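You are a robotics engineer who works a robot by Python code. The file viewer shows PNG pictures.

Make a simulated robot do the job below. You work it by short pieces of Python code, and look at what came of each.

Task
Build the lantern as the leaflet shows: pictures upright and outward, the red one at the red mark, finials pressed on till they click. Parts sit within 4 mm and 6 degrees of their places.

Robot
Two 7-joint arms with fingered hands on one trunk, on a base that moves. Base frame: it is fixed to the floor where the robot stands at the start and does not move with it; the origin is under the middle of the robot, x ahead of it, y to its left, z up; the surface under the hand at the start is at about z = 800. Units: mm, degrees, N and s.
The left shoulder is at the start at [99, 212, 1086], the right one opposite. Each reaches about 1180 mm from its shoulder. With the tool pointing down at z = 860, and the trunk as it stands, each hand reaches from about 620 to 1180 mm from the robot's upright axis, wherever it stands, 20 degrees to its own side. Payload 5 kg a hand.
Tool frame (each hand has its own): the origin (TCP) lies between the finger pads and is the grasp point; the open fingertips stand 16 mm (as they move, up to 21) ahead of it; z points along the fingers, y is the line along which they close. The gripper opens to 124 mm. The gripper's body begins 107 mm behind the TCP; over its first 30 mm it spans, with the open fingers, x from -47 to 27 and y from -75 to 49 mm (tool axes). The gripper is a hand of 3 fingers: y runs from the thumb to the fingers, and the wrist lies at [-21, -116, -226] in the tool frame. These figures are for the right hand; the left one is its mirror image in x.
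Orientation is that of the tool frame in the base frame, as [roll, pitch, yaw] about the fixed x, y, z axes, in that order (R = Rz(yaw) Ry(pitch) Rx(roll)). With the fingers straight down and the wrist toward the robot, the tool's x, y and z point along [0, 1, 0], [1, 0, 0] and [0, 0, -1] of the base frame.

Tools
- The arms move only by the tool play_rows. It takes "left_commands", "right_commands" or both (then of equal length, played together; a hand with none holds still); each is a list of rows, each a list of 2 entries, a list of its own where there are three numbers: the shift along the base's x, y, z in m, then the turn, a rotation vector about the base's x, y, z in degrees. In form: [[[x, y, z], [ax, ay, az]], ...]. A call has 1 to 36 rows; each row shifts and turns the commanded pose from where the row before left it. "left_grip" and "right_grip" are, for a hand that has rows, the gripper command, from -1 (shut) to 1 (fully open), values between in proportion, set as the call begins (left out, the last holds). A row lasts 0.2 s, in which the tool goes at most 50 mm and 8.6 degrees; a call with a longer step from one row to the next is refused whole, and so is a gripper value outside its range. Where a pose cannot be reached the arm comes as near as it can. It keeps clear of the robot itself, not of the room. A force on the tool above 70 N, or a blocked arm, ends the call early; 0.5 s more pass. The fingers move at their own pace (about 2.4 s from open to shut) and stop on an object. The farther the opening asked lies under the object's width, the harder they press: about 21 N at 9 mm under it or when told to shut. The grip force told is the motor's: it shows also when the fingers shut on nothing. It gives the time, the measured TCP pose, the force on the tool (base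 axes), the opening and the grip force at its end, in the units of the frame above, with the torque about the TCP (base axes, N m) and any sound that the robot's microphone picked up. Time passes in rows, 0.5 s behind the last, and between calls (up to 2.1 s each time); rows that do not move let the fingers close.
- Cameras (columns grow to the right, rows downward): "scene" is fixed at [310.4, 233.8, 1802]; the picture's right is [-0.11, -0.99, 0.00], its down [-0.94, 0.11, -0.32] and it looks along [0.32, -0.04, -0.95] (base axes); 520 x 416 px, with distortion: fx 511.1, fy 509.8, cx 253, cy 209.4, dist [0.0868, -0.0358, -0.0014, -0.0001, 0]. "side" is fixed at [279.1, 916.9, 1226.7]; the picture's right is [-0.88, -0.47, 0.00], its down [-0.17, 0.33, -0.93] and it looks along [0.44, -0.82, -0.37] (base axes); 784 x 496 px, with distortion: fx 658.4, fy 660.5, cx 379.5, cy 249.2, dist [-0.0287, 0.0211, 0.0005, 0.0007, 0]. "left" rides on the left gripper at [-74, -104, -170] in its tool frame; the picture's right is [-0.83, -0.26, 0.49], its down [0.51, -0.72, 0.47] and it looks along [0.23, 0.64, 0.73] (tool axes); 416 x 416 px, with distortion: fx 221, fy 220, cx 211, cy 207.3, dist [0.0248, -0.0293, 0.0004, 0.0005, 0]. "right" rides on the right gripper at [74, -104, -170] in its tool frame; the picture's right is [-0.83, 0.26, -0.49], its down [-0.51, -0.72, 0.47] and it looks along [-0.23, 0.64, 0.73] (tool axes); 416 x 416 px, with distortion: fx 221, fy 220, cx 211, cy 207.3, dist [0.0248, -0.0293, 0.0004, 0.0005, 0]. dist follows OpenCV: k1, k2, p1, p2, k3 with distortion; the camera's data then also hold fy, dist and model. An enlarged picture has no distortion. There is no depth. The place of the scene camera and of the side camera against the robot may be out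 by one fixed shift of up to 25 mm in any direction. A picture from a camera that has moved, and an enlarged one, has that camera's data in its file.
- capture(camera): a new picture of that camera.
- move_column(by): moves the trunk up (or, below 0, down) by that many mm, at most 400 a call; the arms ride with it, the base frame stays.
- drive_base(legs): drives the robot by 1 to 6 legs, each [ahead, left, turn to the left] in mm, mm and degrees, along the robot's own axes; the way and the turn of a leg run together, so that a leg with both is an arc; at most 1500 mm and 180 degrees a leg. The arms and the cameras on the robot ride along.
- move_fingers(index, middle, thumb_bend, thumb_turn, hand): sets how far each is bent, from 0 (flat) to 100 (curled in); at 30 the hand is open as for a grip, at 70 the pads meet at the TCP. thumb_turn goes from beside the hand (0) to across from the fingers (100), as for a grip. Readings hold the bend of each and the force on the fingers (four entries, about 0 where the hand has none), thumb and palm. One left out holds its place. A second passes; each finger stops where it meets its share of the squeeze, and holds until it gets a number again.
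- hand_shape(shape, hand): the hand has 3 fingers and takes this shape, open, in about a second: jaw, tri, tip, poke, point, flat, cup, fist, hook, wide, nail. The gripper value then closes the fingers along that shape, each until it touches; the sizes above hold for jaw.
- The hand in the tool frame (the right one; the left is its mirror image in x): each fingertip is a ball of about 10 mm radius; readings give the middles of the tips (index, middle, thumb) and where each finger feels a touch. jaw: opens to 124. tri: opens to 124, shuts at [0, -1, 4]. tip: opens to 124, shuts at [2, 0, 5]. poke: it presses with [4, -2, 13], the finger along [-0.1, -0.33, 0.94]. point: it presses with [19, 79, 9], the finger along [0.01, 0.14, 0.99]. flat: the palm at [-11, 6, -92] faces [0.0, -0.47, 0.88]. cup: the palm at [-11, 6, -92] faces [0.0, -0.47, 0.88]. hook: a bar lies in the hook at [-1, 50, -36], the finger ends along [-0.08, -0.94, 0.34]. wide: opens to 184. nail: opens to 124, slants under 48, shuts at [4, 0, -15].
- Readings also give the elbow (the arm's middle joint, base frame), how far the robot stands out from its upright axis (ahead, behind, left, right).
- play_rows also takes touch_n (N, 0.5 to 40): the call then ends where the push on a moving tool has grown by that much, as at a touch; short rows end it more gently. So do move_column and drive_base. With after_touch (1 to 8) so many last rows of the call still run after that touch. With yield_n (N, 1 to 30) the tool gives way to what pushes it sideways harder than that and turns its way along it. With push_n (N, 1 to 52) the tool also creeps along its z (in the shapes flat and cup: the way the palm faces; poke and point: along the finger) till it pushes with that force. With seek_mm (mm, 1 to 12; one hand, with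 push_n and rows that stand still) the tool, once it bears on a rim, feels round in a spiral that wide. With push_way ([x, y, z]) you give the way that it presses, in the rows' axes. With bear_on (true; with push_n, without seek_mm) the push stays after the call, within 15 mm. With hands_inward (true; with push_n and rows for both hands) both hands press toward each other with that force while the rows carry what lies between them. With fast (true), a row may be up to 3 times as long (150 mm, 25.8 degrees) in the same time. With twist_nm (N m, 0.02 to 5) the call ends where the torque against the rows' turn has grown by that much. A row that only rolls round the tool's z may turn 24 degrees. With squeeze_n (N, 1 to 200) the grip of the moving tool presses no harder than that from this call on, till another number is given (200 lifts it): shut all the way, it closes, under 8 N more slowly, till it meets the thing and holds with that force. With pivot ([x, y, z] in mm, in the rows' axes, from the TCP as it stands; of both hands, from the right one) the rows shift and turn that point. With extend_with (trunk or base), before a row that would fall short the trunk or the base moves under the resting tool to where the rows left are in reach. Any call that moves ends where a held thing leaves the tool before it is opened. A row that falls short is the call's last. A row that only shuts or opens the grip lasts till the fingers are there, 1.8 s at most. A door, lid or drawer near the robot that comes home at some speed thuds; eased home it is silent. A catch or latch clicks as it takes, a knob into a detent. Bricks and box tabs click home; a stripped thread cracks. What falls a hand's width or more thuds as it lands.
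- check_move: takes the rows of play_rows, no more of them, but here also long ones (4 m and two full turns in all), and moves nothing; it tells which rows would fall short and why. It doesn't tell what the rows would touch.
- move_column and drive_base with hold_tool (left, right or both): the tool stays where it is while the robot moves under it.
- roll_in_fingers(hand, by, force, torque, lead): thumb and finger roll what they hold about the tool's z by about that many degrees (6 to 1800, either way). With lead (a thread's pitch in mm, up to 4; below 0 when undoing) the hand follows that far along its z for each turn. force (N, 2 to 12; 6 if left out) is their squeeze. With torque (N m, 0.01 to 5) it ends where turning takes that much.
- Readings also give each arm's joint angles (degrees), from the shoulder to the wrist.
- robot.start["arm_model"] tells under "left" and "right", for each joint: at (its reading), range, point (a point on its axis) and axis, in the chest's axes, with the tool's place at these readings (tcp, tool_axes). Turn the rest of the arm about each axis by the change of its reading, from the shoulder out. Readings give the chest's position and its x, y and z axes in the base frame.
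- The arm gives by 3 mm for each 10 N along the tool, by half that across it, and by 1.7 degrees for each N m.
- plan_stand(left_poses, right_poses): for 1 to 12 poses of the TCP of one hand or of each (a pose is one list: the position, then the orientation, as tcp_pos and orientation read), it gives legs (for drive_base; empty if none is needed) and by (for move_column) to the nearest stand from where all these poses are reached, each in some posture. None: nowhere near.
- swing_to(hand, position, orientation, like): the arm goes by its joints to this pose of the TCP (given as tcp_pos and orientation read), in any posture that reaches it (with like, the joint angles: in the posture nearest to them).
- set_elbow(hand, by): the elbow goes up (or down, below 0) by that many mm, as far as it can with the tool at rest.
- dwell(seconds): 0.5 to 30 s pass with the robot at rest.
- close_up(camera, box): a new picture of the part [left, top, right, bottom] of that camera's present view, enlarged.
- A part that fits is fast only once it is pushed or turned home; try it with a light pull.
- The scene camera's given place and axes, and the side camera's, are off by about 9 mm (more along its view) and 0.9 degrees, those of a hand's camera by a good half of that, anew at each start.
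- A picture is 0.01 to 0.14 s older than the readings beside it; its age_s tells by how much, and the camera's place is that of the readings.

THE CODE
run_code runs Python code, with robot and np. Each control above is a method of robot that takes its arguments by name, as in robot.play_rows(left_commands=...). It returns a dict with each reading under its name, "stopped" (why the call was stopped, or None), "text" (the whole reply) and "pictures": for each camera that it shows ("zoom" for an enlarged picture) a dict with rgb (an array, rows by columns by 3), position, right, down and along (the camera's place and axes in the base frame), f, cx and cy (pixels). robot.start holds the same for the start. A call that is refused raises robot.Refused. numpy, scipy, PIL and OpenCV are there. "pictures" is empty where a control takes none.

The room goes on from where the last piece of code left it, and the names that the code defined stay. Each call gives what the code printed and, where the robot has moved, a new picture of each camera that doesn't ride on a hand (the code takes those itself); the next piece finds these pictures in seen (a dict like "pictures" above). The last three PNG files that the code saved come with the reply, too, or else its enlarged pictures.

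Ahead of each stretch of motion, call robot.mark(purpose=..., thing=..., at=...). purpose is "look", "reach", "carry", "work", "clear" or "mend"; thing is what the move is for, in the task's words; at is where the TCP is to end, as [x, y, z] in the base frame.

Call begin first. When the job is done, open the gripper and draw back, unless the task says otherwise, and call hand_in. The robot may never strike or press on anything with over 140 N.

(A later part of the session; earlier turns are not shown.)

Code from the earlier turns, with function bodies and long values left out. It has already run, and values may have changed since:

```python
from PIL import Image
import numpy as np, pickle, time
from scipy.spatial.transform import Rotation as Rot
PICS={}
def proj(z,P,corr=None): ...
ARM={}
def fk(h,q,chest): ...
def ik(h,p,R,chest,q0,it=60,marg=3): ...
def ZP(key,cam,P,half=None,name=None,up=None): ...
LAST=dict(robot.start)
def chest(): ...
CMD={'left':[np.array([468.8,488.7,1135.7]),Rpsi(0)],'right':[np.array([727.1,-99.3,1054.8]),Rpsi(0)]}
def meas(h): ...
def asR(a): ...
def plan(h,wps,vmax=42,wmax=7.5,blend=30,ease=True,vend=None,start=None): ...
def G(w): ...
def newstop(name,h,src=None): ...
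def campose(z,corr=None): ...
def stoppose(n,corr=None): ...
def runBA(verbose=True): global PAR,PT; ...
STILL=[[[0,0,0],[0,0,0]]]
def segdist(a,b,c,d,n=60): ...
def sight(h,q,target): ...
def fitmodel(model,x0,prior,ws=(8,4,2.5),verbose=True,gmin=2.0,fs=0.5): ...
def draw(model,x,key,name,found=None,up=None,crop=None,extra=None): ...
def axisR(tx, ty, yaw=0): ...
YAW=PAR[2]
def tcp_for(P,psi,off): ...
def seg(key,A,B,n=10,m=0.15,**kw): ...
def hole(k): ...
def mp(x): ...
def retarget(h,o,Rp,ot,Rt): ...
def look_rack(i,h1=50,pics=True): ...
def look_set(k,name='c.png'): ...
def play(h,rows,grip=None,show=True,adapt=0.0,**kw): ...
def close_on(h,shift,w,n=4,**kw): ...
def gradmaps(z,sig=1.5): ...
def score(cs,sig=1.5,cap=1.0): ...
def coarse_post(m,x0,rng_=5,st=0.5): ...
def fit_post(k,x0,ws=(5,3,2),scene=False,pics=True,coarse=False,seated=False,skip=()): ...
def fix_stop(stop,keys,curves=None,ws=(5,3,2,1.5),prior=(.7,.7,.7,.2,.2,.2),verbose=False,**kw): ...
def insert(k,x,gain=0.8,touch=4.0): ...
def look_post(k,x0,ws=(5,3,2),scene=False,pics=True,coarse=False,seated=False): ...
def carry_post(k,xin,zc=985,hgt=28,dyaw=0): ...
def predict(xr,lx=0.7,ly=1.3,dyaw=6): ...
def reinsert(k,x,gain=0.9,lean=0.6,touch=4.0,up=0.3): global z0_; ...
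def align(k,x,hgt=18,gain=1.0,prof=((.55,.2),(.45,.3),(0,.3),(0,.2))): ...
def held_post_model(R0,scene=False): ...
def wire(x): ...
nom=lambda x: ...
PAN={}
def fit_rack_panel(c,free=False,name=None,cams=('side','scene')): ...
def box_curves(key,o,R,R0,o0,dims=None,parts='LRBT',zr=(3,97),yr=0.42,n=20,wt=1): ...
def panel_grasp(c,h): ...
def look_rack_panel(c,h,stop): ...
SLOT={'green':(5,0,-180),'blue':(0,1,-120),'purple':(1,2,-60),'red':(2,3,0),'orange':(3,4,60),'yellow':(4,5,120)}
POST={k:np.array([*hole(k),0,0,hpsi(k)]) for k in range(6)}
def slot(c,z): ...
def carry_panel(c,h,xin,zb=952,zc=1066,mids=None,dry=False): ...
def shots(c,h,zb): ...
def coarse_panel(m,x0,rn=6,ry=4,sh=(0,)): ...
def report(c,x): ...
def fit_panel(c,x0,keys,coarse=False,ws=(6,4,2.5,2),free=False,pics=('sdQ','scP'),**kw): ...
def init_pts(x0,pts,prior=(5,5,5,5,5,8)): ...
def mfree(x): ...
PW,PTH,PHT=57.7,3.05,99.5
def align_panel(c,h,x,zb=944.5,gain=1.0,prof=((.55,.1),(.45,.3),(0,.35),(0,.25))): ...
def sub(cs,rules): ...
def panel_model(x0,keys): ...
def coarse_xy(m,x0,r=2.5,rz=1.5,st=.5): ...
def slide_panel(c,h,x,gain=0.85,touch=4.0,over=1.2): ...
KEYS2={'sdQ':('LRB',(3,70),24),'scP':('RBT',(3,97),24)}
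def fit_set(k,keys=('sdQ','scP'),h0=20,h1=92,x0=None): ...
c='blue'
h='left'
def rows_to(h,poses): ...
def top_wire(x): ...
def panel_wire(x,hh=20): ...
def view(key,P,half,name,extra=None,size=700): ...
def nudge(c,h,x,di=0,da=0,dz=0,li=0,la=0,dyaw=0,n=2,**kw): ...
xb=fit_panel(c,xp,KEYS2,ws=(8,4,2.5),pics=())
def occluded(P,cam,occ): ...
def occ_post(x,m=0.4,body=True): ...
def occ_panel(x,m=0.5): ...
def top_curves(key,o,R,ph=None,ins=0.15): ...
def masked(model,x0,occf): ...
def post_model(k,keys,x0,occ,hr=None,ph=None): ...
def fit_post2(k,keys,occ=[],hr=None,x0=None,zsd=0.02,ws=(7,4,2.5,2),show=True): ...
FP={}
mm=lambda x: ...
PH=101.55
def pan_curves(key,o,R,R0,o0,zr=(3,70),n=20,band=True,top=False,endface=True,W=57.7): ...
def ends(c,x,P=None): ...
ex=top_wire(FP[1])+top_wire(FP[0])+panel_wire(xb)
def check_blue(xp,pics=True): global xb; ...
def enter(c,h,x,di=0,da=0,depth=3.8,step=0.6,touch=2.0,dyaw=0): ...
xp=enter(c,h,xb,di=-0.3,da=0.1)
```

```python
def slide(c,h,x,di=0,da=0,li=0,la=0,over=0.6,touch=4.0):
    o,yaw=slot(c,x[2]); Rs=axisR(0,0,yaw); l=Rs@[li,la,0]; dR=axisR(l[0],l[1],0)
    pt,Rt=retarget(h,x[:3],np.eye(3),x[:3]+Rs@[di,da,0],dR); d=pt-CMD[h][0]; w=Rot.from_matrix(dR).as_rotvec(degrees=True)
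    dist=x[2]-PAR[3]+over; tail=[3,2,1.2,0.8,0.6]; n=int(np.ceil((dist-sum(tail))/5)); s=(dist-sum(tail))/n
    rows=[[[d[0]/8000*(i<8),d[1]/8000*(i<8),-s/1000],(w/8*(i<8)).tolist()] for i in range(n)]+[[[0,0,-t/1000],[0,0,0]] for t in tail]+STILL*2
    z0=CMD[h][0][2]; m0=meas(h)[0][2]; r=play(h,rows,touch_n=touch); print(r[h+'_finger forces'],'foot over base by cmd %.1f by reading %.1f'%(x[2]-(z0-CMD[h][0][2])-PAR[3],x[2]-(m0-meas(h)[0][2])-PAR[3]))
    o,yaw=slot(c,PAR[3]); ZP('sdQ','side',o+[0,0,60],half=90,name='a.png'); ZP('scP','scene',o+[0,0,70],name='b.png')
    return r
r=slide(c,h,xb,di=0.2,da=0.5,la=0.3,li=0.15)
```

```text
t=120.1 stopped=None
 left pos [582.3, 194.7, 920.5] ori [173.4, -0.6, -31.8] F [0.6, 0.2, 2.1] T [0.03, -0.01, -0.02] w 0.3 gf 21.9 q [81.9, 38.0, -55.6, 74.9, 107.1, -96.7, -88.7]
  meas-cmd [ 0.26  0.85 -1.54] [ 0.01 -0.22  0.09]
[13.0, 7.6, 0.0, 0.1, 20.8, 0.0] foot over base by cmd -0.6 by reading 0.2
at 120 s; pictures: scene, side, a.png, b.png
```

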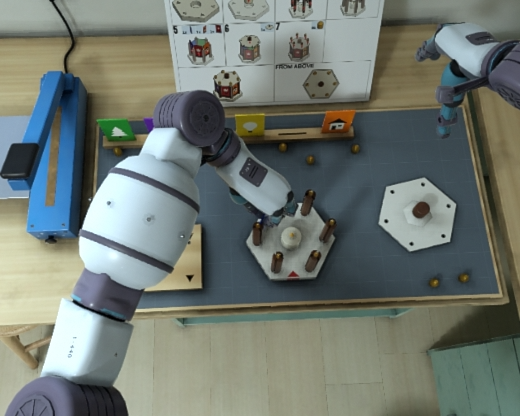

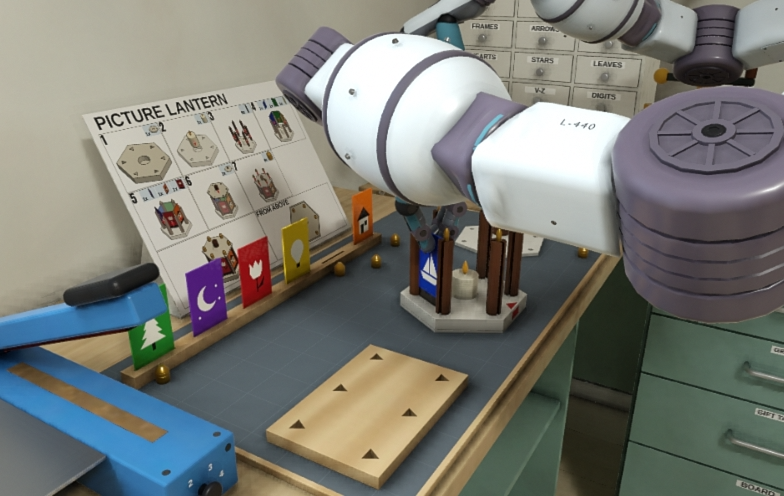

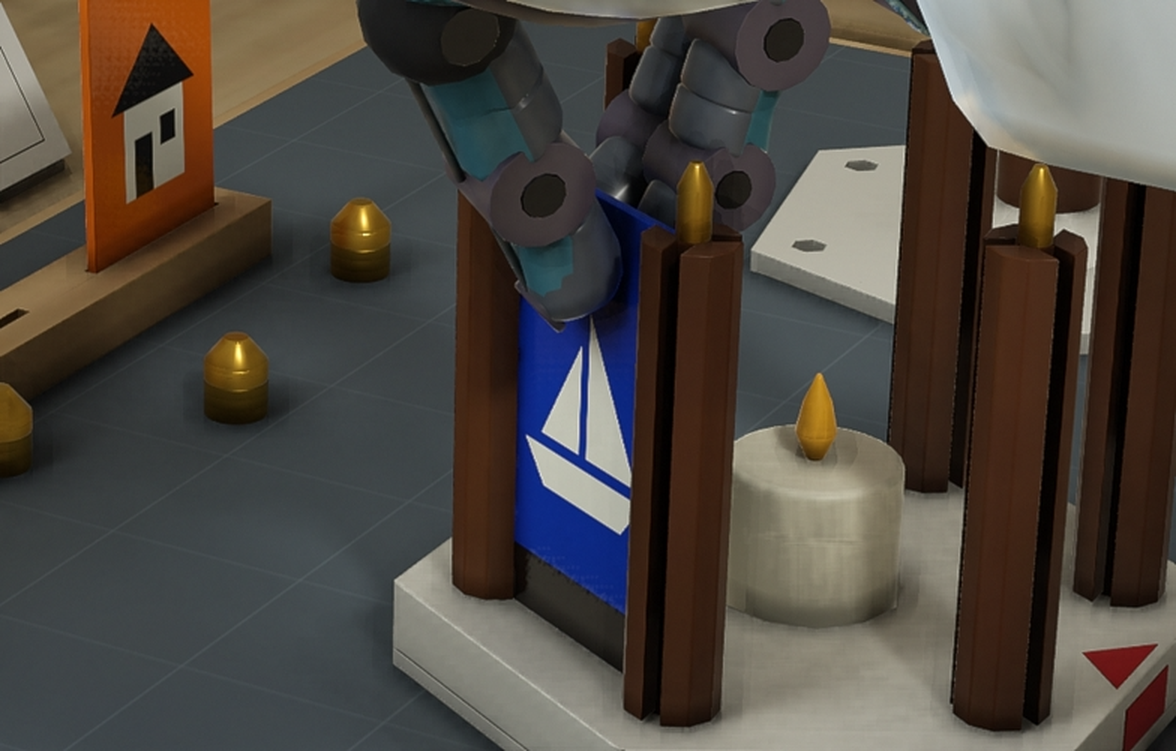

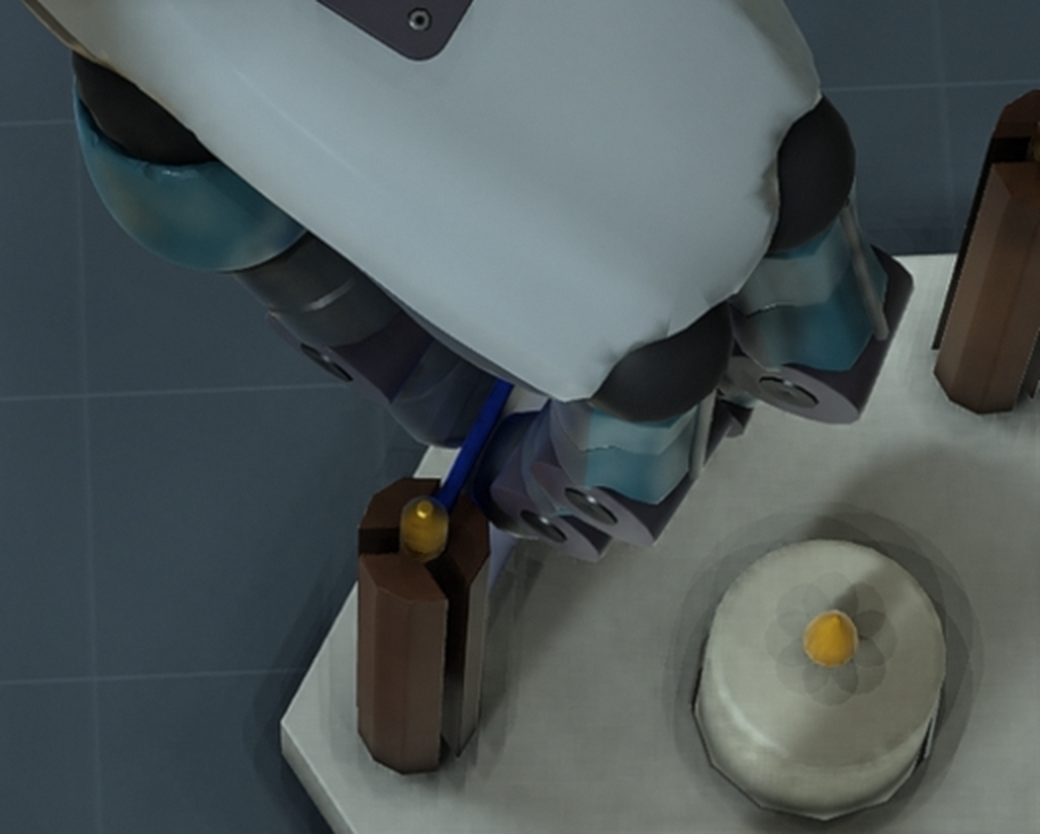

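```python
print(PAN)
ZP('sdK','side',[807.9,472.9,868],half=70,name='a.png'); ZP('scK','scene',[807.9,472.9,868],name='b.png')
```

```text
{'blue': array([788.85, 112.62, 809.2 ,   1.13,   0.18,  -3.07,  58.15,   2.2 , 100.39]), 'red': array([798.28, 292.93, 809.2 ,   1.15,   0.06,  -2.97,  58.15,   2.2 , 100.41]), 'yellow': array([793.61, 202.71, 809.2 ,   1.16,   0.11,  -3.12,  58.15,   2.2 , 100.43]), 'purple': array([803.18, 382.83, 809.2 ,   1.09,   0.14,  -3.01,  58.15,   2.2 , 100.49]), 'orange': array([784.14,  22.47, 809.2 ,   1.21,   0.09,  -3.22,  58.15,   2.2 , 100.41])}
at 120 s; pictures: a.png, b.png
```

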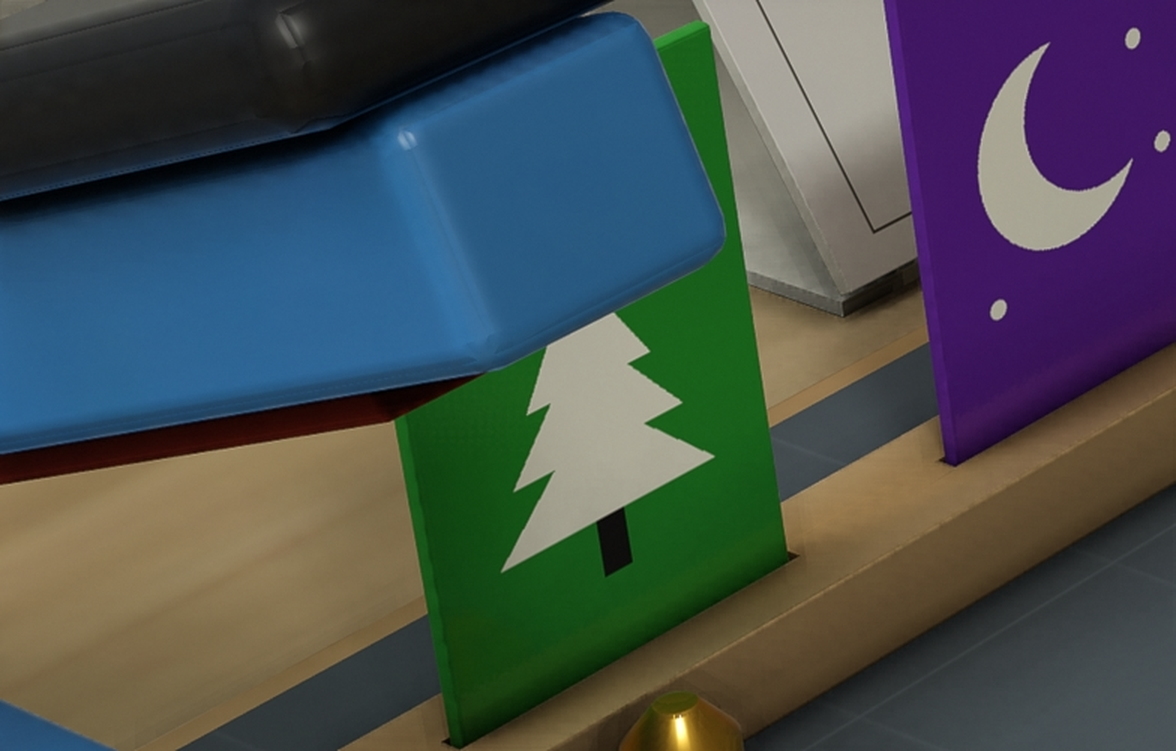

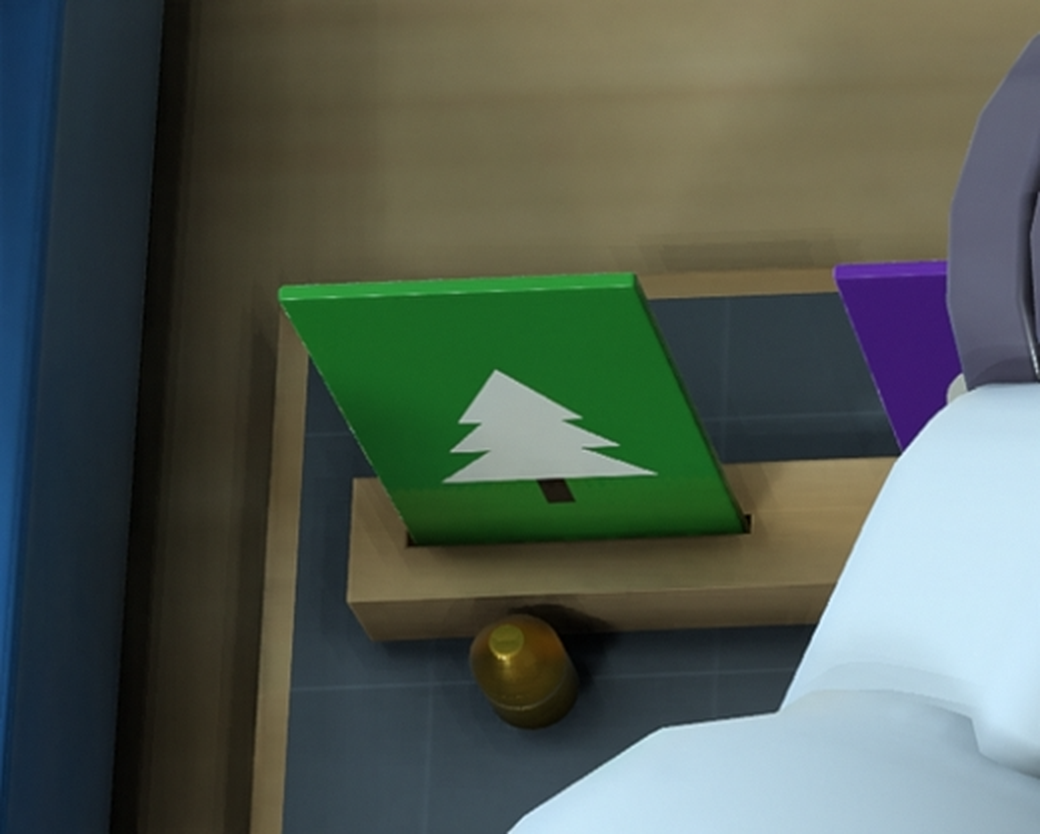

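```python
R0=axisR(0,0,YAW); x0=np.array([807.9,472.9,809.2,1.15,0.1,YAW,58.15,2.2,100.4])
m=lambda x: box_curves('scK',x[:3],axisR(*x[3:6]),R0,x0[:3],x[6:9],'LRT',(18,97))+box_curves('sdK',x[:3],axisR(*x[3:6]),R0,x0[:3],x[6:9],'LR',(18,52))
x,sd,f=fitmodel(m,x0,[2,2,.01,1,.5,2,.001,.001,.3],ws=(6,4,2.5),verbose=True); print(x); PAN['green']=x
print(ARM['left']['rng'].T, ARM['right']['rng'].T)
print([k for k in LAST.keys()])
```

```text
scK R 20/20 in med 0.29
    scK T 20/20 in med 0.03
    scK L 11/20 in med -0.24
    sdK L 20/20 in med -0.08
    sdK R 20/20 in med 0.10
[807.52 473.22 809.2    1.46  -0.17  -2.95  58.15   2.2   99.97]
[[ -66.  -23. -147.    2. -164. -115. -172.]
 [ 170.  147.  147.  144.  164.  115.  172.]] [[ -66.  -23. -147.    2. -164. -115. -172.]
 [ 170.  147.  147.  144.  164.  115.  172.]]
['stopped', 'text', 'time', 'left_tcp_pos', 'left_orientation', 'left_wrist_force', 'left_wrist_torque', 'left_width', 'left_gripper_force', 'left_shape', 'left_bend', 'left_finger forces', 'left_fingertips', 'left_joint angles', 'left_elbow', 'right_tcp_pos', 'right_orientation', 'right_wrist_force', 'right_wrist_torque', 'right_width', 'right_gripper_force', 'right_shape', 'right_bend', 'right_finger forces', 'right_fingertips', 'right_joint angles', 'right_elbow', 'trunk travel left (down, up)', 'robot x, y, heading', 'stands out', 'chest position', 'chest axes', 'pictures', 'arm_model', "left joints allow a turn about the tool's z of", 'left_mean force', 'left_touch', 'right_mean force', 'stopped in row 8 (left hand)', 'stopped in row 6 (left hand)']
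at 120 s; pictures: none, as the robot has not moved
```

```python
def simway(h,wps,q0=None,start=None,n=8,tg=None):
    q=np.array(LAST[h+'_joint angles'] if q0 is None else q0,float); ch=chest(); p,R=start or CMD[h]; rows=[]
    for w in wps:
        pt,Rt=np.array(w[0],float),asR(w[1]); rv=Rot.from_matrix(Rt@R.T).as_rotvec(degrees=True); rows.append([((pt-p)/1000).tolist(),rv.tolist()]); ds=dl=999
        for t in np.linspace(0,1,n)[1:]:
            for mg in (20,10,3):
                q2,ok=ik(h,p+(pt-p)*t,Rot.from_rotvec(rv*t,degrees=True).as_matrix()@R,ch,q,30,mg)
                if ok: break
            q=q2; pp,RR,pts,axs=fk(h,q,ch); rad=np.interp(np.linspace(0,1,60),[0,.3,.45,.65,.8,1],[65,55,85,80,45,55])
            ds=min(ds,(segdist(pts[3],pts[5],np.array([670,610,1005.]),np.array([950,620,900.]))-rad).min()-35)
            dl=min(dl,(segdist(pts[3],pts[5],np.array([*PAR[:2],830]),np.array([*PAR[:2],900]))-rad).min()-80)
        print(np.round(pt),ok,mg,np.round(q),'sealer %d lantern %d'%(ds,dl),sight(h,q,tg if tg is not None else pt-[0,0,90])); p,R=pt,Rt
    return rows
h='left'; p,R=CMD[h]; g=panel_grasp('green',h); o,yaw=slot('green',932); pt=tcp_for(o+[0,0,91],yaw,[3.65,0,4])
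wps=[(p+[0,0,70],R),((p+g)/2*[1,1,0]+[0,0,1000],-63),(g+[0,0,60],YAW),(g,YAW),(g+[-30,-20,125],YAW-15),((g+pt)/2*[1,1,0]+[0,0,1060],YAW-97),(pt+[0,0,40],yaw),(pt,yaw),(pt-[0,0,103],yaw)]
rows=simway(h,wps); print(robot.check_move(left_commands=rows)['text'])
```

```text
[582. 194. 992.] True 20 [ 92.  41. -65.  77. 116. -95. -86.] sealer 191 lantern 165 ([80, 92], array([ 280.,  502., 1162.]))
[ 695.  332. 1000.] True 20 [ 94.  51. -65.  73. 102. -69. -47.] sealer 175 lantern 225 ([106, 114], array([ 235.,  560., 1192.]))
[808. 470. 963.] True 20 [ 97.  48. -73.  61.  72. -53.  10.] sealer 126 lantern 310 ([147, 59], array([ 253.,  545., 1202.]))
[808. 470. 903.] True 20 [ 93.  47. -73.  58.  72. -48.   9.] sealer 79 lantern 280 ([139, 54], array([ 255.,  536., 1177.]))
[ 778.  450. 1028.] True 20 [ 99.  52. -70.  66.  83. -58.  -7.] sealer 91 lantern 291 ([141, 87], array([ 236.,  565., 1222.]))
[ 710.  308. 1060.] True 20 [103.  38. -68.  52. 111. -95. -83.] sealer 178 lantern 306 ([127, 78], array([ 315.,  477., 1234.]))
[ 612.  146. 1067.] True 10 [ 130.   20. -122.   66.  136. -105. -146.] sealer 231 lantern 276 ([241, -6], array([ 364.,  350., 1400.]))
[ 612.  146. 1027.] True 10 [ 127.   20. -123.   65.  135. -102. -147.] sealer 383 lantern 243 ([241, -6], array([ 369.,  348., 1380.]))
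[612. 146. 924.] True 10 [ 120.   19. -125.   63.  132.  -97. -149.] sealer 342 lantern 158 ([240, -10], array([ 381.,  336., 1323.]))
every row is in reach
left fingertips at the last pose, as now bent (base frame): [[606.0, 157.0, 918.0], [604.0, 132.0, 918.0], [623.0, 147.0, 919.0]]
at 120 s; pictures: scene, side
```

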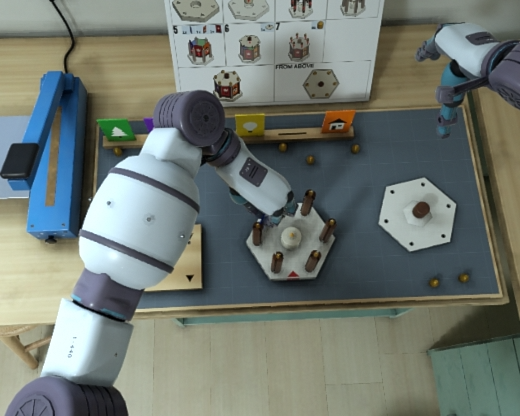

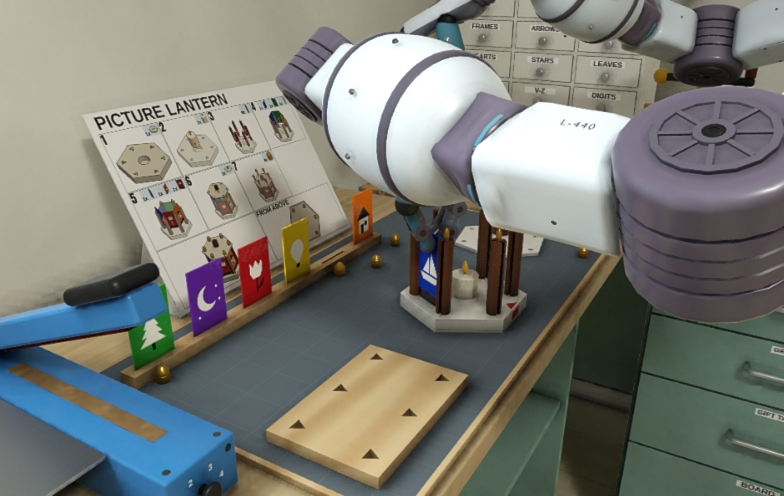

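```python
def leave_to(h,wps,grip,thing,zup=992,nstill=2,blend=25):
    p,R=CMD[h]; up=np.array([p[0],p[1],zup])
    r1,_,_=plan(h,[(up,R)]+wps,blend=blend)
    rows=STILL*nstill+r1; print(len(rows))
    ck=robot.check_move(**{h+'_commands':rows}); assert ck['text'].startswith('every row'),ck['text']
    # split: letting go and drawing back, then the reach
    zs=np.cumsum([r_[0][2] for r_ in rows])*1000
    robot.mark(purpose='reach',thing=thing,at=np.array(wps[-1][0]).tolist())
    return play(h,rows,grip=grip)
c='green'; h='left'; g=panel_grasp(c,h); p,R=CMD[h]
robot.mark(purpose='clear',thing='blue picture panel',at=(p+[0,0,3]).tolist())
r=play(h,STILL,grip=G(28)); print(r['left_finger forces'])
r=leave_to(h,[(np.r_[((p+g)/2)[:2],995],-63),(g+[0,0,62],YAW),(g,YAW)],G(28),'green picture panel',nstill=0)
s=newstop('G1',h); ZP('lK',h,[807.5,473,885],half=70,name='a.png'); PICS['lK']['stop']=s
ZP('sdK','side',[807.9,472.9,890],half=70,name='b.png'); ZP('scP','scene',[585,193,900],name='c.png'); print(r['left_fingertips'],r['left_finger forces'])
```

```text
t=121.5 stopped=None
 left pos [582.0, 195.2, 920.2] ori [173.4, -0.5, -31.8] F [-0.6, -0.2, 0.1] T [-0.02, -0.01, 0.01] w 27.5 gf 0.1 q [81.8, 38.0, -55.7, 74.9, 107.0, -96.6, -88.8]
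  meas-cmd [-0.04  1.35 -1.84] [ 0.06 -0.14  0.09]
[0.0, 0.0, 0.0, 0.0, 0.0, 0.0]
22
t=126.4 stopped=None
 left pos [809.3, 470.8, 902.4] ori [-179.8, -0.1, 86.8] F [0.2, 0.3, 0.5] T [0.05, -0.03, 0.0] w 27.2 gf 0.1 q [86.8, 44.6, -59.0, 57.6, 64.7, -53.3, 5.9]
  meas-cmd [ 1.47  1.24 -0.77] [ 0.11  0.19 -0.19]
[[-8.8, 23.5, 4.6], [15.9, 22.4, 5.5], [0.1, -24.7, 4.1]] [0.0, 0.0, 0.0, 0.0, 0.0, 0.0]
at 126 s; pictures: scene, side, a.png, b.png, c.png
```

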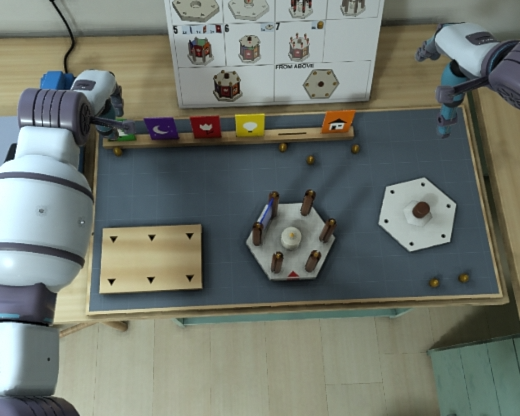

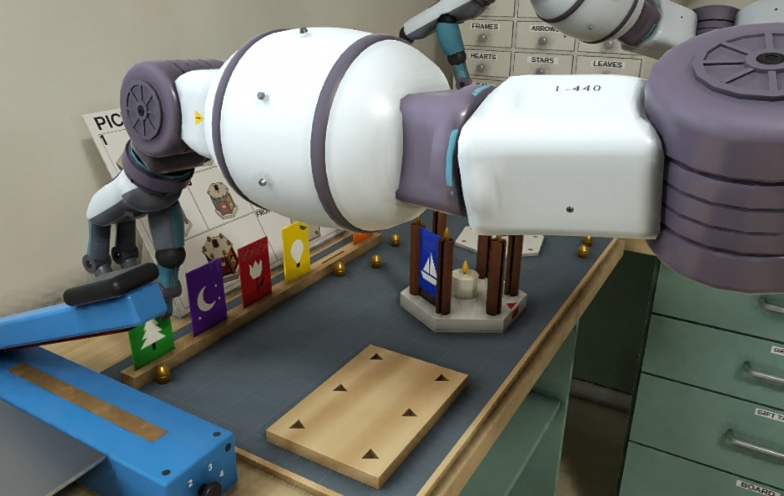

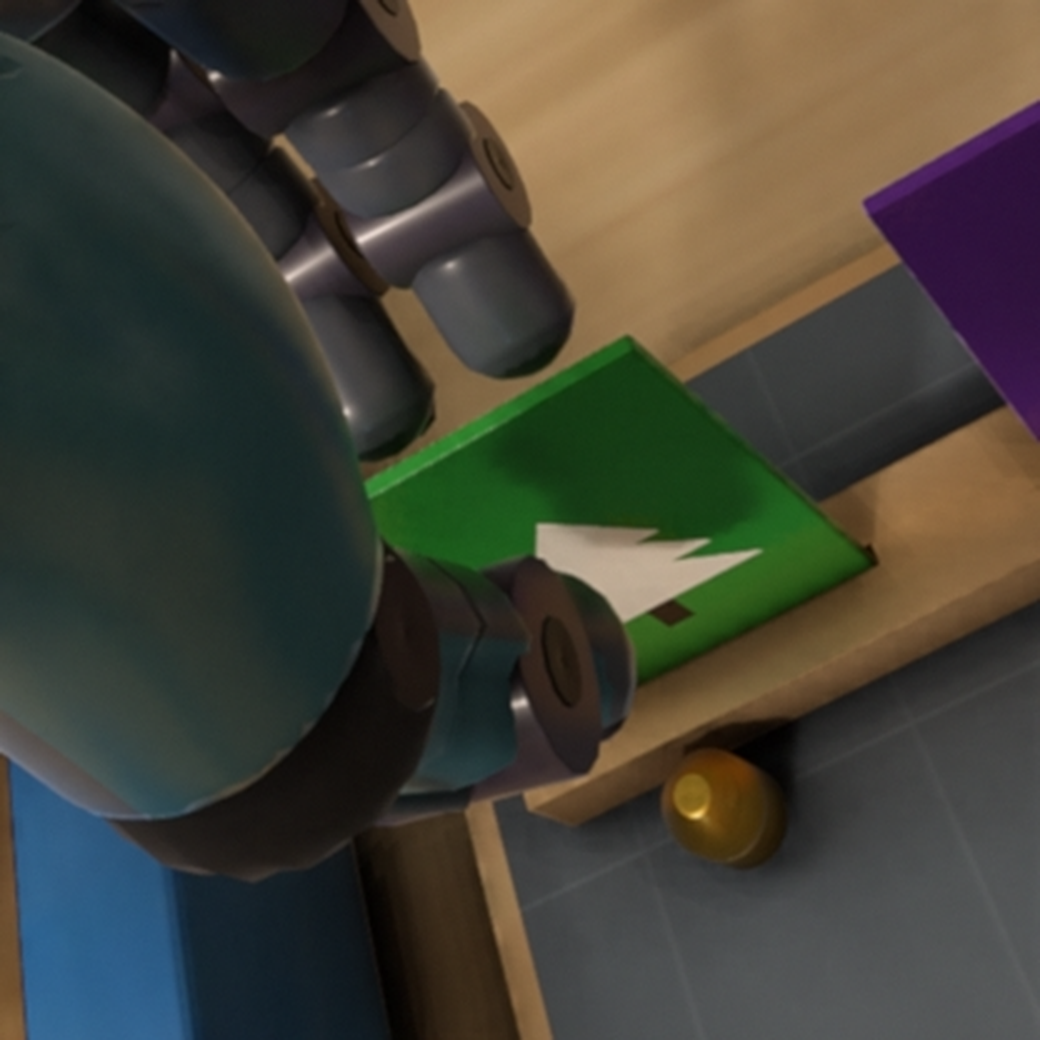

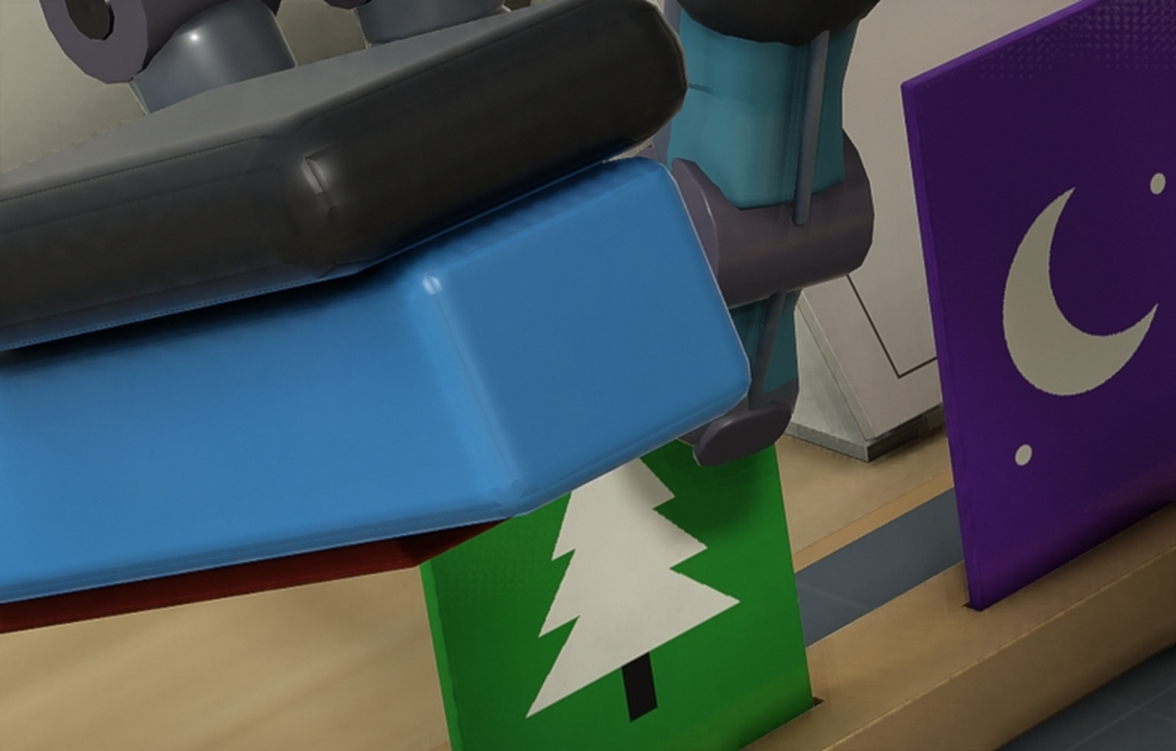

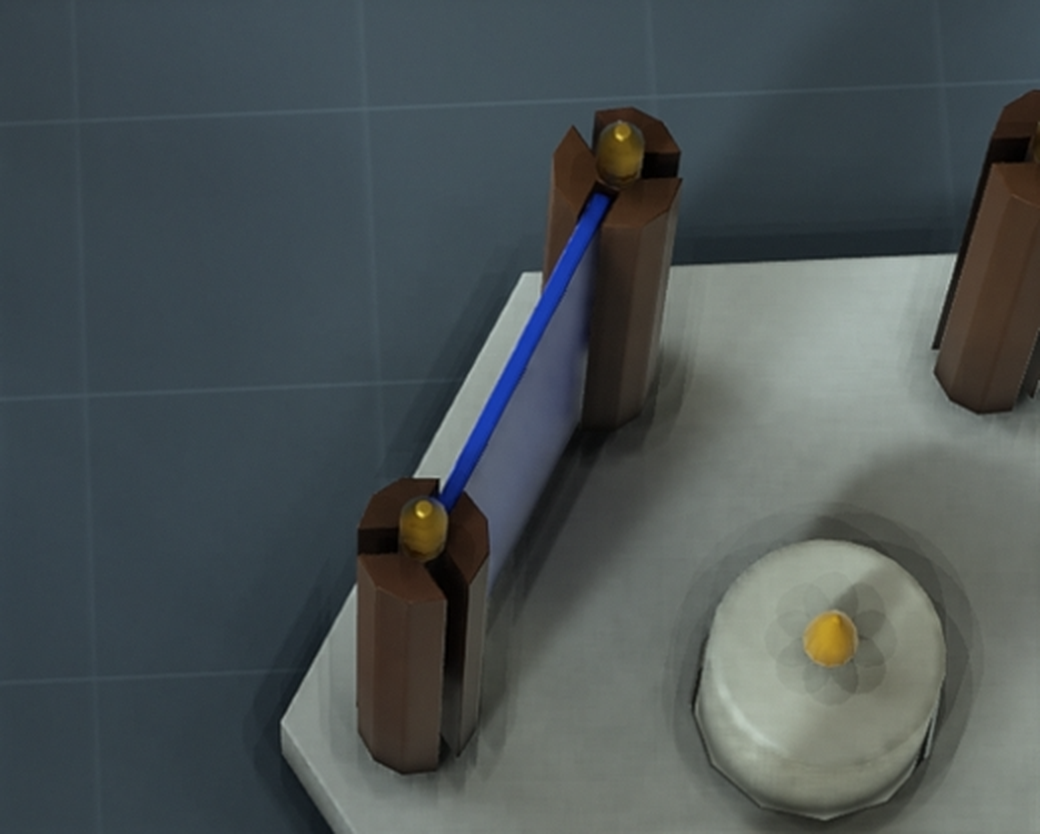

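```python
def rack_stop(c,h,stop,key='lK',also=None):
    def cur(k):
        x=PAN[c]; R=axisR(*x[3:6]); o=x[:3]; s=-1 if h=='left' else 1; H=x[8]
        L=lambda a,b,z:o+R@[a*1.4,b*28.75,z]
        out=[seg(k,L(-1,s,18),L(-1,s,96),20,0,nm='e'),seg(k,L(1,s*.9,H-.1),L(1,-s*.2,H-.1),16,0,nm='t')]
        if also:
            x=PAN[also]; R=axisR(*x[3:6]); o=x[:3]
            out+=[seg(k,L(-1,-s,45),L(-1,-s,96),12,0,nm='e2',wt=.5),seg(k,L(1,-s*.9,H-.1),L(1,0,H-.1),8,0,nm='t2',wt=.5)]
        return out
    m,d=fix_stop(stop,[key],cur,ws=(12,6,3,2),prior=(1,1,1,.15,.15,.15)); draw(m,d,key,'a.png',up=1.5)
    p,R=stoppose(stop); x=PAN[c]; P=x[:3]+axisR(*x[3:6])@[0,0,90]; print('panel grasp point in tool',(P-p)@R); return (P-p)@R
e=rack_stop(c,h,'G1',also='purple')
ZP('scS','scene',[555,145,885],half=54)
xblue=np.array([*slot('blue',PAR[3])[0],0,0,slot('blue',900)[1]])
for k in (0,1,5): FP[k],m=fit_post2(k,('scS',),occ_panel(xblue),x0=FP[k])
```

```text
G1 corr [-0.51  1.62  3.11  0.05  0.02 -0.05] sd [0.43 0.13 0.63 0.13 0.15 0.12] inliers 48 true-cmd [0.96 2.86 2.34]
panel grasp point in tool [0.57 1.02 6.34]
post 0 foot [-0.35  0.52 -0.01] top [-0.15  0.35 -0.01] yaw err 0.4 sd lean [0.32 0.1 ]
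post 1 foot [ 0.02 -0.45 -0.11] top [-0.31 -0.16 -0.11] yaw err -0.3 sd lean [0.17 0.05]
post 5 foot [ 0.25 -0.28 -0.  ] top [ 0.01  0.02 -0.  ] yaw err -0.7 sd lean [0.16 0.08]
at 126 s; pictures: a.png
```

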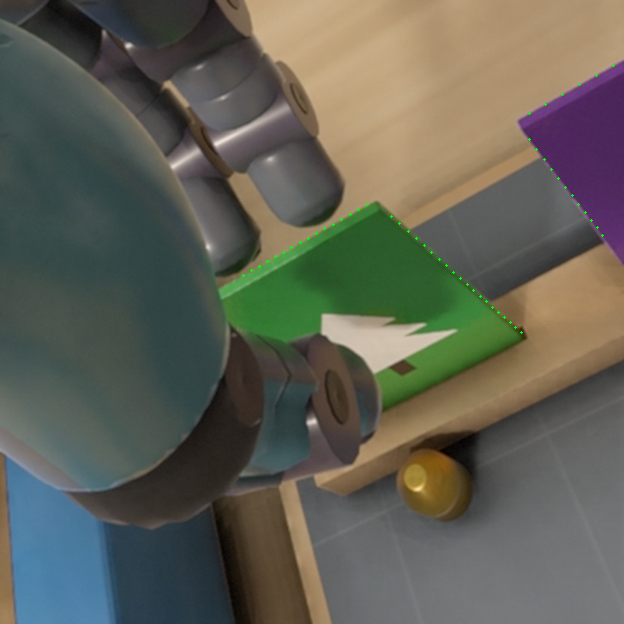

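```python
robot.mark(purpose='reach',thing='green picture panel',at=(CMD[h][0]+[0.5,-2.4,-1]).tolist())
r=close_on(h,[0.5,-2.4,-1.0],0,n=5)
s=newstop('G2',h); ZP('lK',h,[807.5,473,885],half=70,name='b.png'); PICS['lK']['stop']=s
```

```text
t=128.0 stopped=None
 left pos [809.4, 469.0, 899.5] ori [-179.8, -0.1, 86.8] F [0.0, 0.5, -0.4] T [0.0, -0.01, -0.03] w 0.7 gf 21.2 q [86.8, 44.5, -59.0, 57.5, 64.5, -53.3, 6.0]
  meas-cmd [ 1.07  1.84 -2.67] [ 0.11  0.19 -0.19]
[[-8.2, 8.2, 4.0], [14.2, 8.2, 3.9], [0.5, -10.1, 3.8]] [7.6, 5.8, 0.0, 0.1, 13.4, 0.0] [[-7.8, 0.6, 3.5], [14.9, 0.9, 4.0], [1.2, -1.8, 2.9]]
at 128 s; pictures: scene, side, b.png
```

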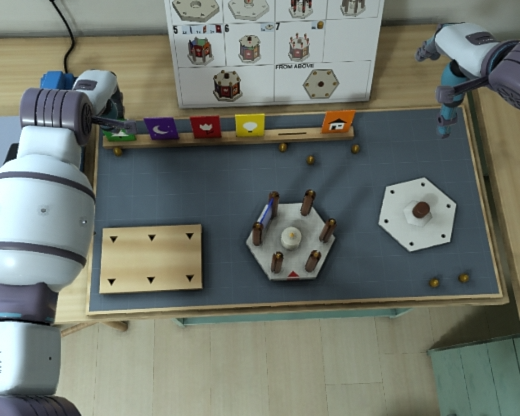

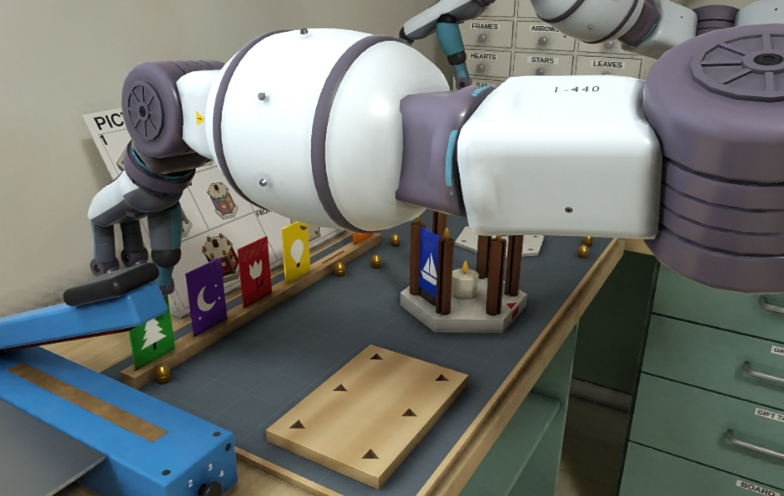

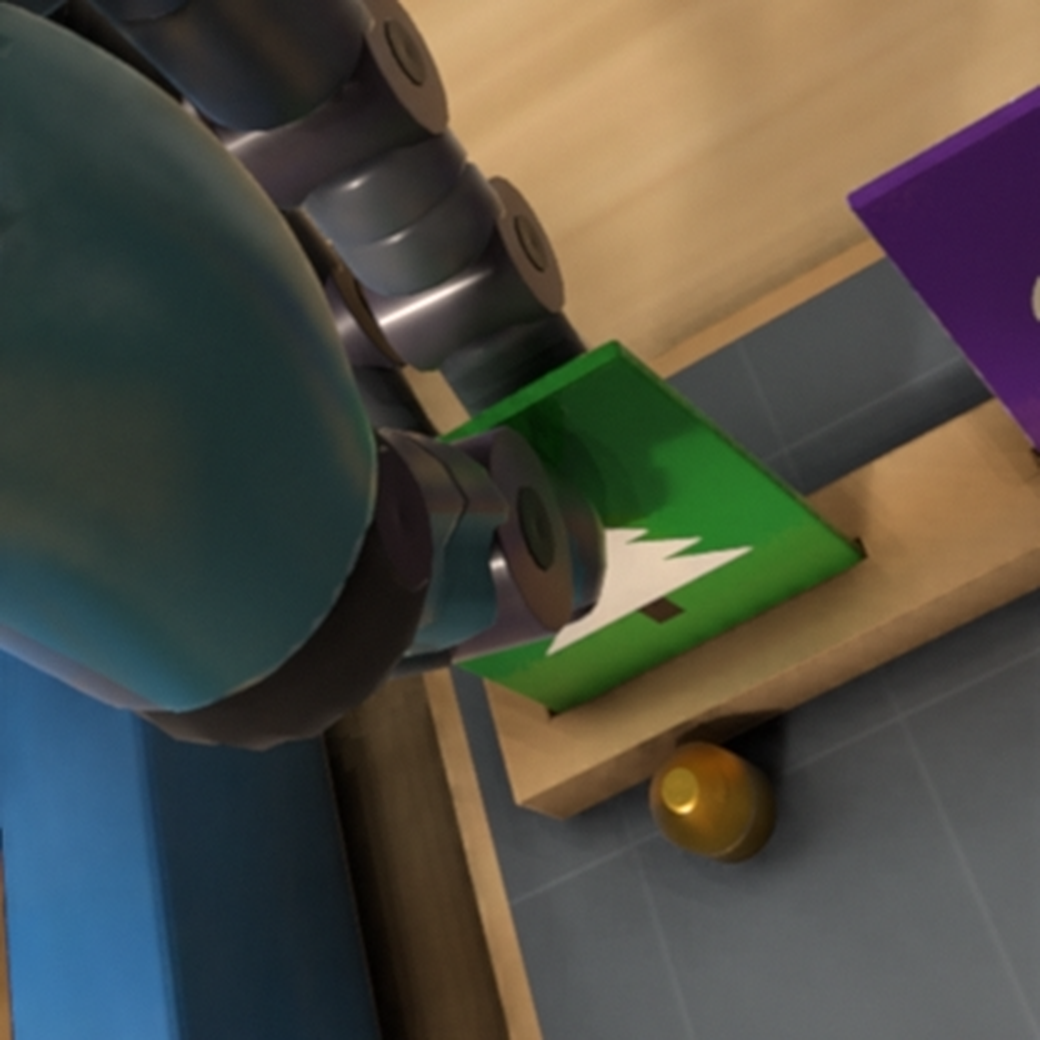

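```python
for k in (0,1,2,3,4,5): POST[k]=FP[k].copy()
def inhand(h,o=(3.0,-4.6,92.5),lean=2.5):
    p,R=CMD[h]; o=np.array(o,float)*([1,1,1] if h=='left' else [-1,1,1]); l=R@[0,lean,0]
    return np.array([*(p+R@o),l[0],l[1],np.degrees(np.arctan2(R[1,1],R[0,1]))])
xin=inhand(h); print(xin)
r=carry_panel(c,h,xin,zb=951); print(r['left_finger forces'])
shots(c,h,951); o,yaw=slot(c,951); xp=np.array([*o,0,0,yaw])
for k_,n_ in (('sdQ','a.png'),('scP','b.png'),('lP','c.png')):
    draw(lambda x:[],None,k_,n_,extra=panel_wire(xp,99.5),up=1)
```

```text
[803.89 470.4  809.67   2.5   -0.13  -3.01]
27 every row is in reach
left fingertips at the last pose, as now bent (base frame): [[604.0, 155.0, 1038.0], [603.0, 132.0, 1038.0], [622.0, 146.0, 1039.0]]
t=133.9 stopped=None
 left pos [613.1, 145.6, 1041.6] ori [177.7, 0.0, -92.9] F [-0.6, 1.1, 0.5] T [0.01, 0.0, 0.01] w 0.4 gf 20.9 q [119.2, 22.6, -106.0, 63.2, 125.1, -112.5, -141.2]
  meas-cmd [ 1.87  0.22 -2.01] [-0.01 -0.2  -0.04]
[10.9, 7.4, 0.0, 0.0, 18.2, 0.0]
at 134 s; pictures: scene, side, a.png, b.png, c.png
```

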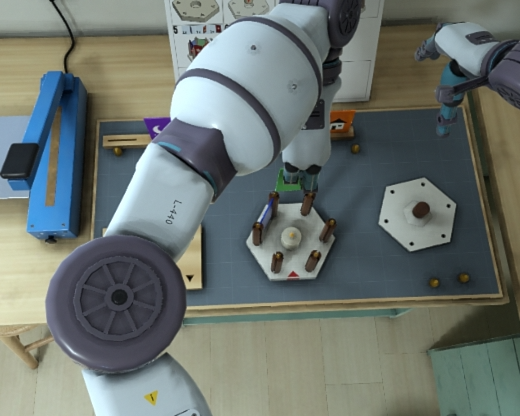

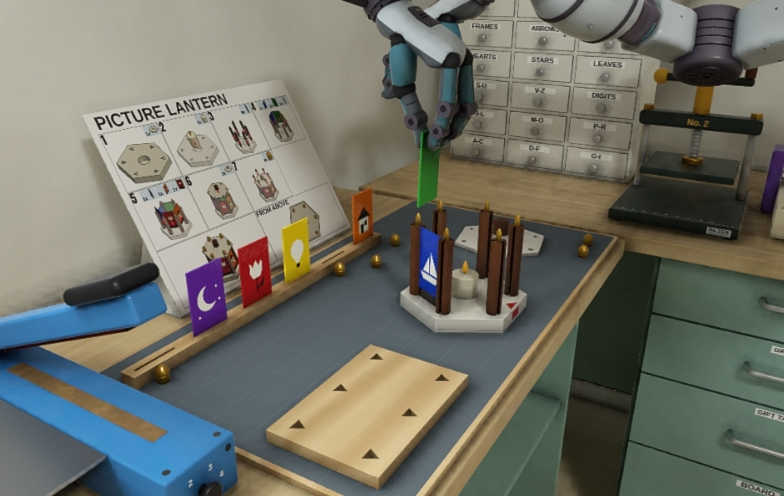

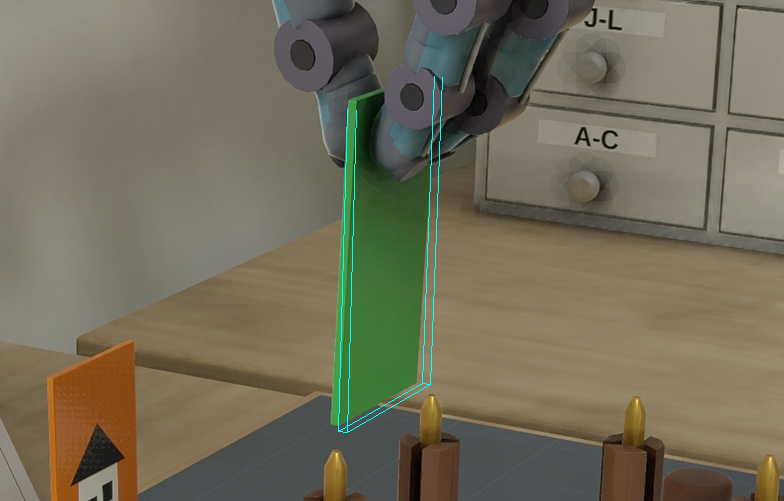

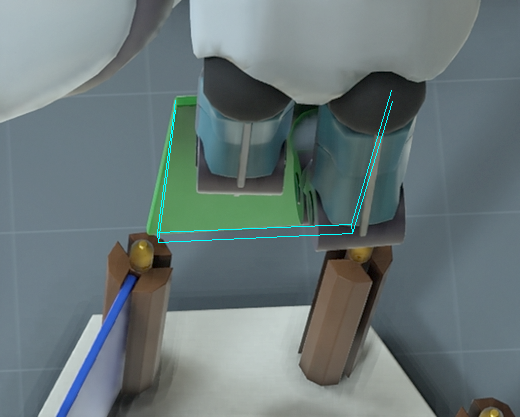

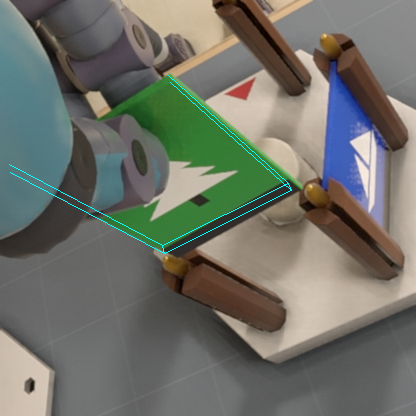

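```python
def occ_hand(h,m=2.5):
    p,R=meas(h); tips=np.array(LAST[h+'_fingertips'],float); out=[]; sx=1 if h=='left' else -1
    for i,t in enumerate(tips):
        s=1 if i<2 else -1
        for dy,dz,r_ in ((0,0,11),(5,-11,12),(11,-23,14),(19,-37,13),(27,-52,15),(30,-70,15),(33,-88,16)):
            out.append(('sph',p+R@(t+[0,s*dy,dz]),r_+m))
    out+=[('sph',p+R@[3*sx,y_,z_],r_) for y_,z_,r_ in ((20,-115,38),(-20,-125,42),(-55,-150,48),(-90,-195,50),(-116,-226,60))]
    return out
PLACED={'blue':xblue}
def pan_model(c,h,x0,keys,top=('scP',),zr=(2,97)):
    R0=axisR(*x0[3:6]); o0=np.array(x0[:3])
    def m(x):
        R=axisR(*x[3:6]); return sum([pan_curves(k,x[:3],R,R0,o0,zr=zr,n=30,top=k in top) for k in keys],[])
    occ=occ_hand(h)+sum([occ_post(POST[j],m=1.0) for j in range(6)],[])+sum([occ_panel(x,1.0) for x in PLACED.values()],[])
    return masked(m,x0,lambda cc:occ)
def fit_pan(c,h,x0,keys=('sdQ','sdP','scP'),ws=(8,4,2.5),coarse=None,skip=(),pics=None,top=('scP',)):
    x0=np.array(x0,float)
    def mk(x0):
        m0=pan_model(c,h,x0,keys,top); return lambda x:[cc for cc in m0(x) if cc['key']+':'+cc['nm'] not in skip]
    if coarse:
        m=mk(x0); best=(score(m(x0),2.5),x0); rg=np.random.default_rng(0)
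        for sg,sc_ in ((4,1),(2.5,.5),(1.5,.25)):
            best=(score(m(best[1]),sg),best[1])
            for i in range(250):
                x=best[1]+rg.normal(size=6)*np.array(coarse)*sc_*(rg.random(6)<.6); s=score(m(x),sg)
                if s>best[0]: best=(s,x)
        x0=best[1]
    for it in range(2):
        m=mk(x0); x,sd,f=fitmodel(m,x0,[3,3,3,3,3,4],ws=ws if it==0 else (3,2),verbose=False); x0=x
    print('  '+' '.join('%s:%s %d/%d'%(cc['key'],cc['nm'],(np.abs(((proj(PICS[cc['key']],cc['P'])-p)*n).sum(1))[kk]<1).sum(),len(kk)) for cc,(p,n,kk) in zip(m(x),f)))
    print(x,'sd',sd); report(c,x)
    if pics:
        for k_,n_ in zip(pics,('a.png','b.png','c.png')): draw(m,x,k_,n_)
    return x
def locpts(c,x): 
    R=axisR(*x[3:6]); return {nm:proj(PICS['sdQ'],x[:3]+R@np.array(P)) for nm,P in (('Lb',[0,29,0]),('Rb',[0,-29,0]))}
print(locpts(c,xp))
u=lambda k,a,b:(a*PICS[k]['up'],b*PICS[k]['up'])
x0=init_pts(xp,[('sdQ',[-1.5,-28.8,0],u('sdQ',331,424)),('sdQ',[1.5,28.8,0],u('sdQ',418,382)),('sdQ',[-1.5,-28.8,PHT],u('sdQ',348,99)),('scP',[1.5,-28.8,0],u('scP',147,235)),('scP',[-1.5,-28.8,PHT],u('scP',174,97))])
xb=fit_pan(c,h,x0,pics=('sdQ','scP'))
```

```text
{'Lb': array([426.58, 383.75]), 'Rb': array([342.8 , 432.11])}
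init [ 613.8   145.79  953.36   -0.9    -1.68 -181.19] res 0.5
  sdQ:Nb 30/30 sdQ:Nf 30/30 sdQ:F 20/20 sdQ:B 38/38 sdP:Nb 17/30 sdP:Nf 20/30 sdP:F 17/20 sdP:B 38/38 scP:Nb 29/30 scP:Nf 30/30 scP:B 28/33 scP:Tb 2/2 scP:Tf 2/2
[ 613.98  145.83  953.09   -0.73   -1.87 -180.89] sd [0.04 0.05 0.04 0.05 0.05 0.04]
green: bottom z 953.09 | off inward -2.16 along -3.59 | lean inward 0.64 along 1.90 | yaw err 1.97
at 134 s; pictures: a.png, b.png
```

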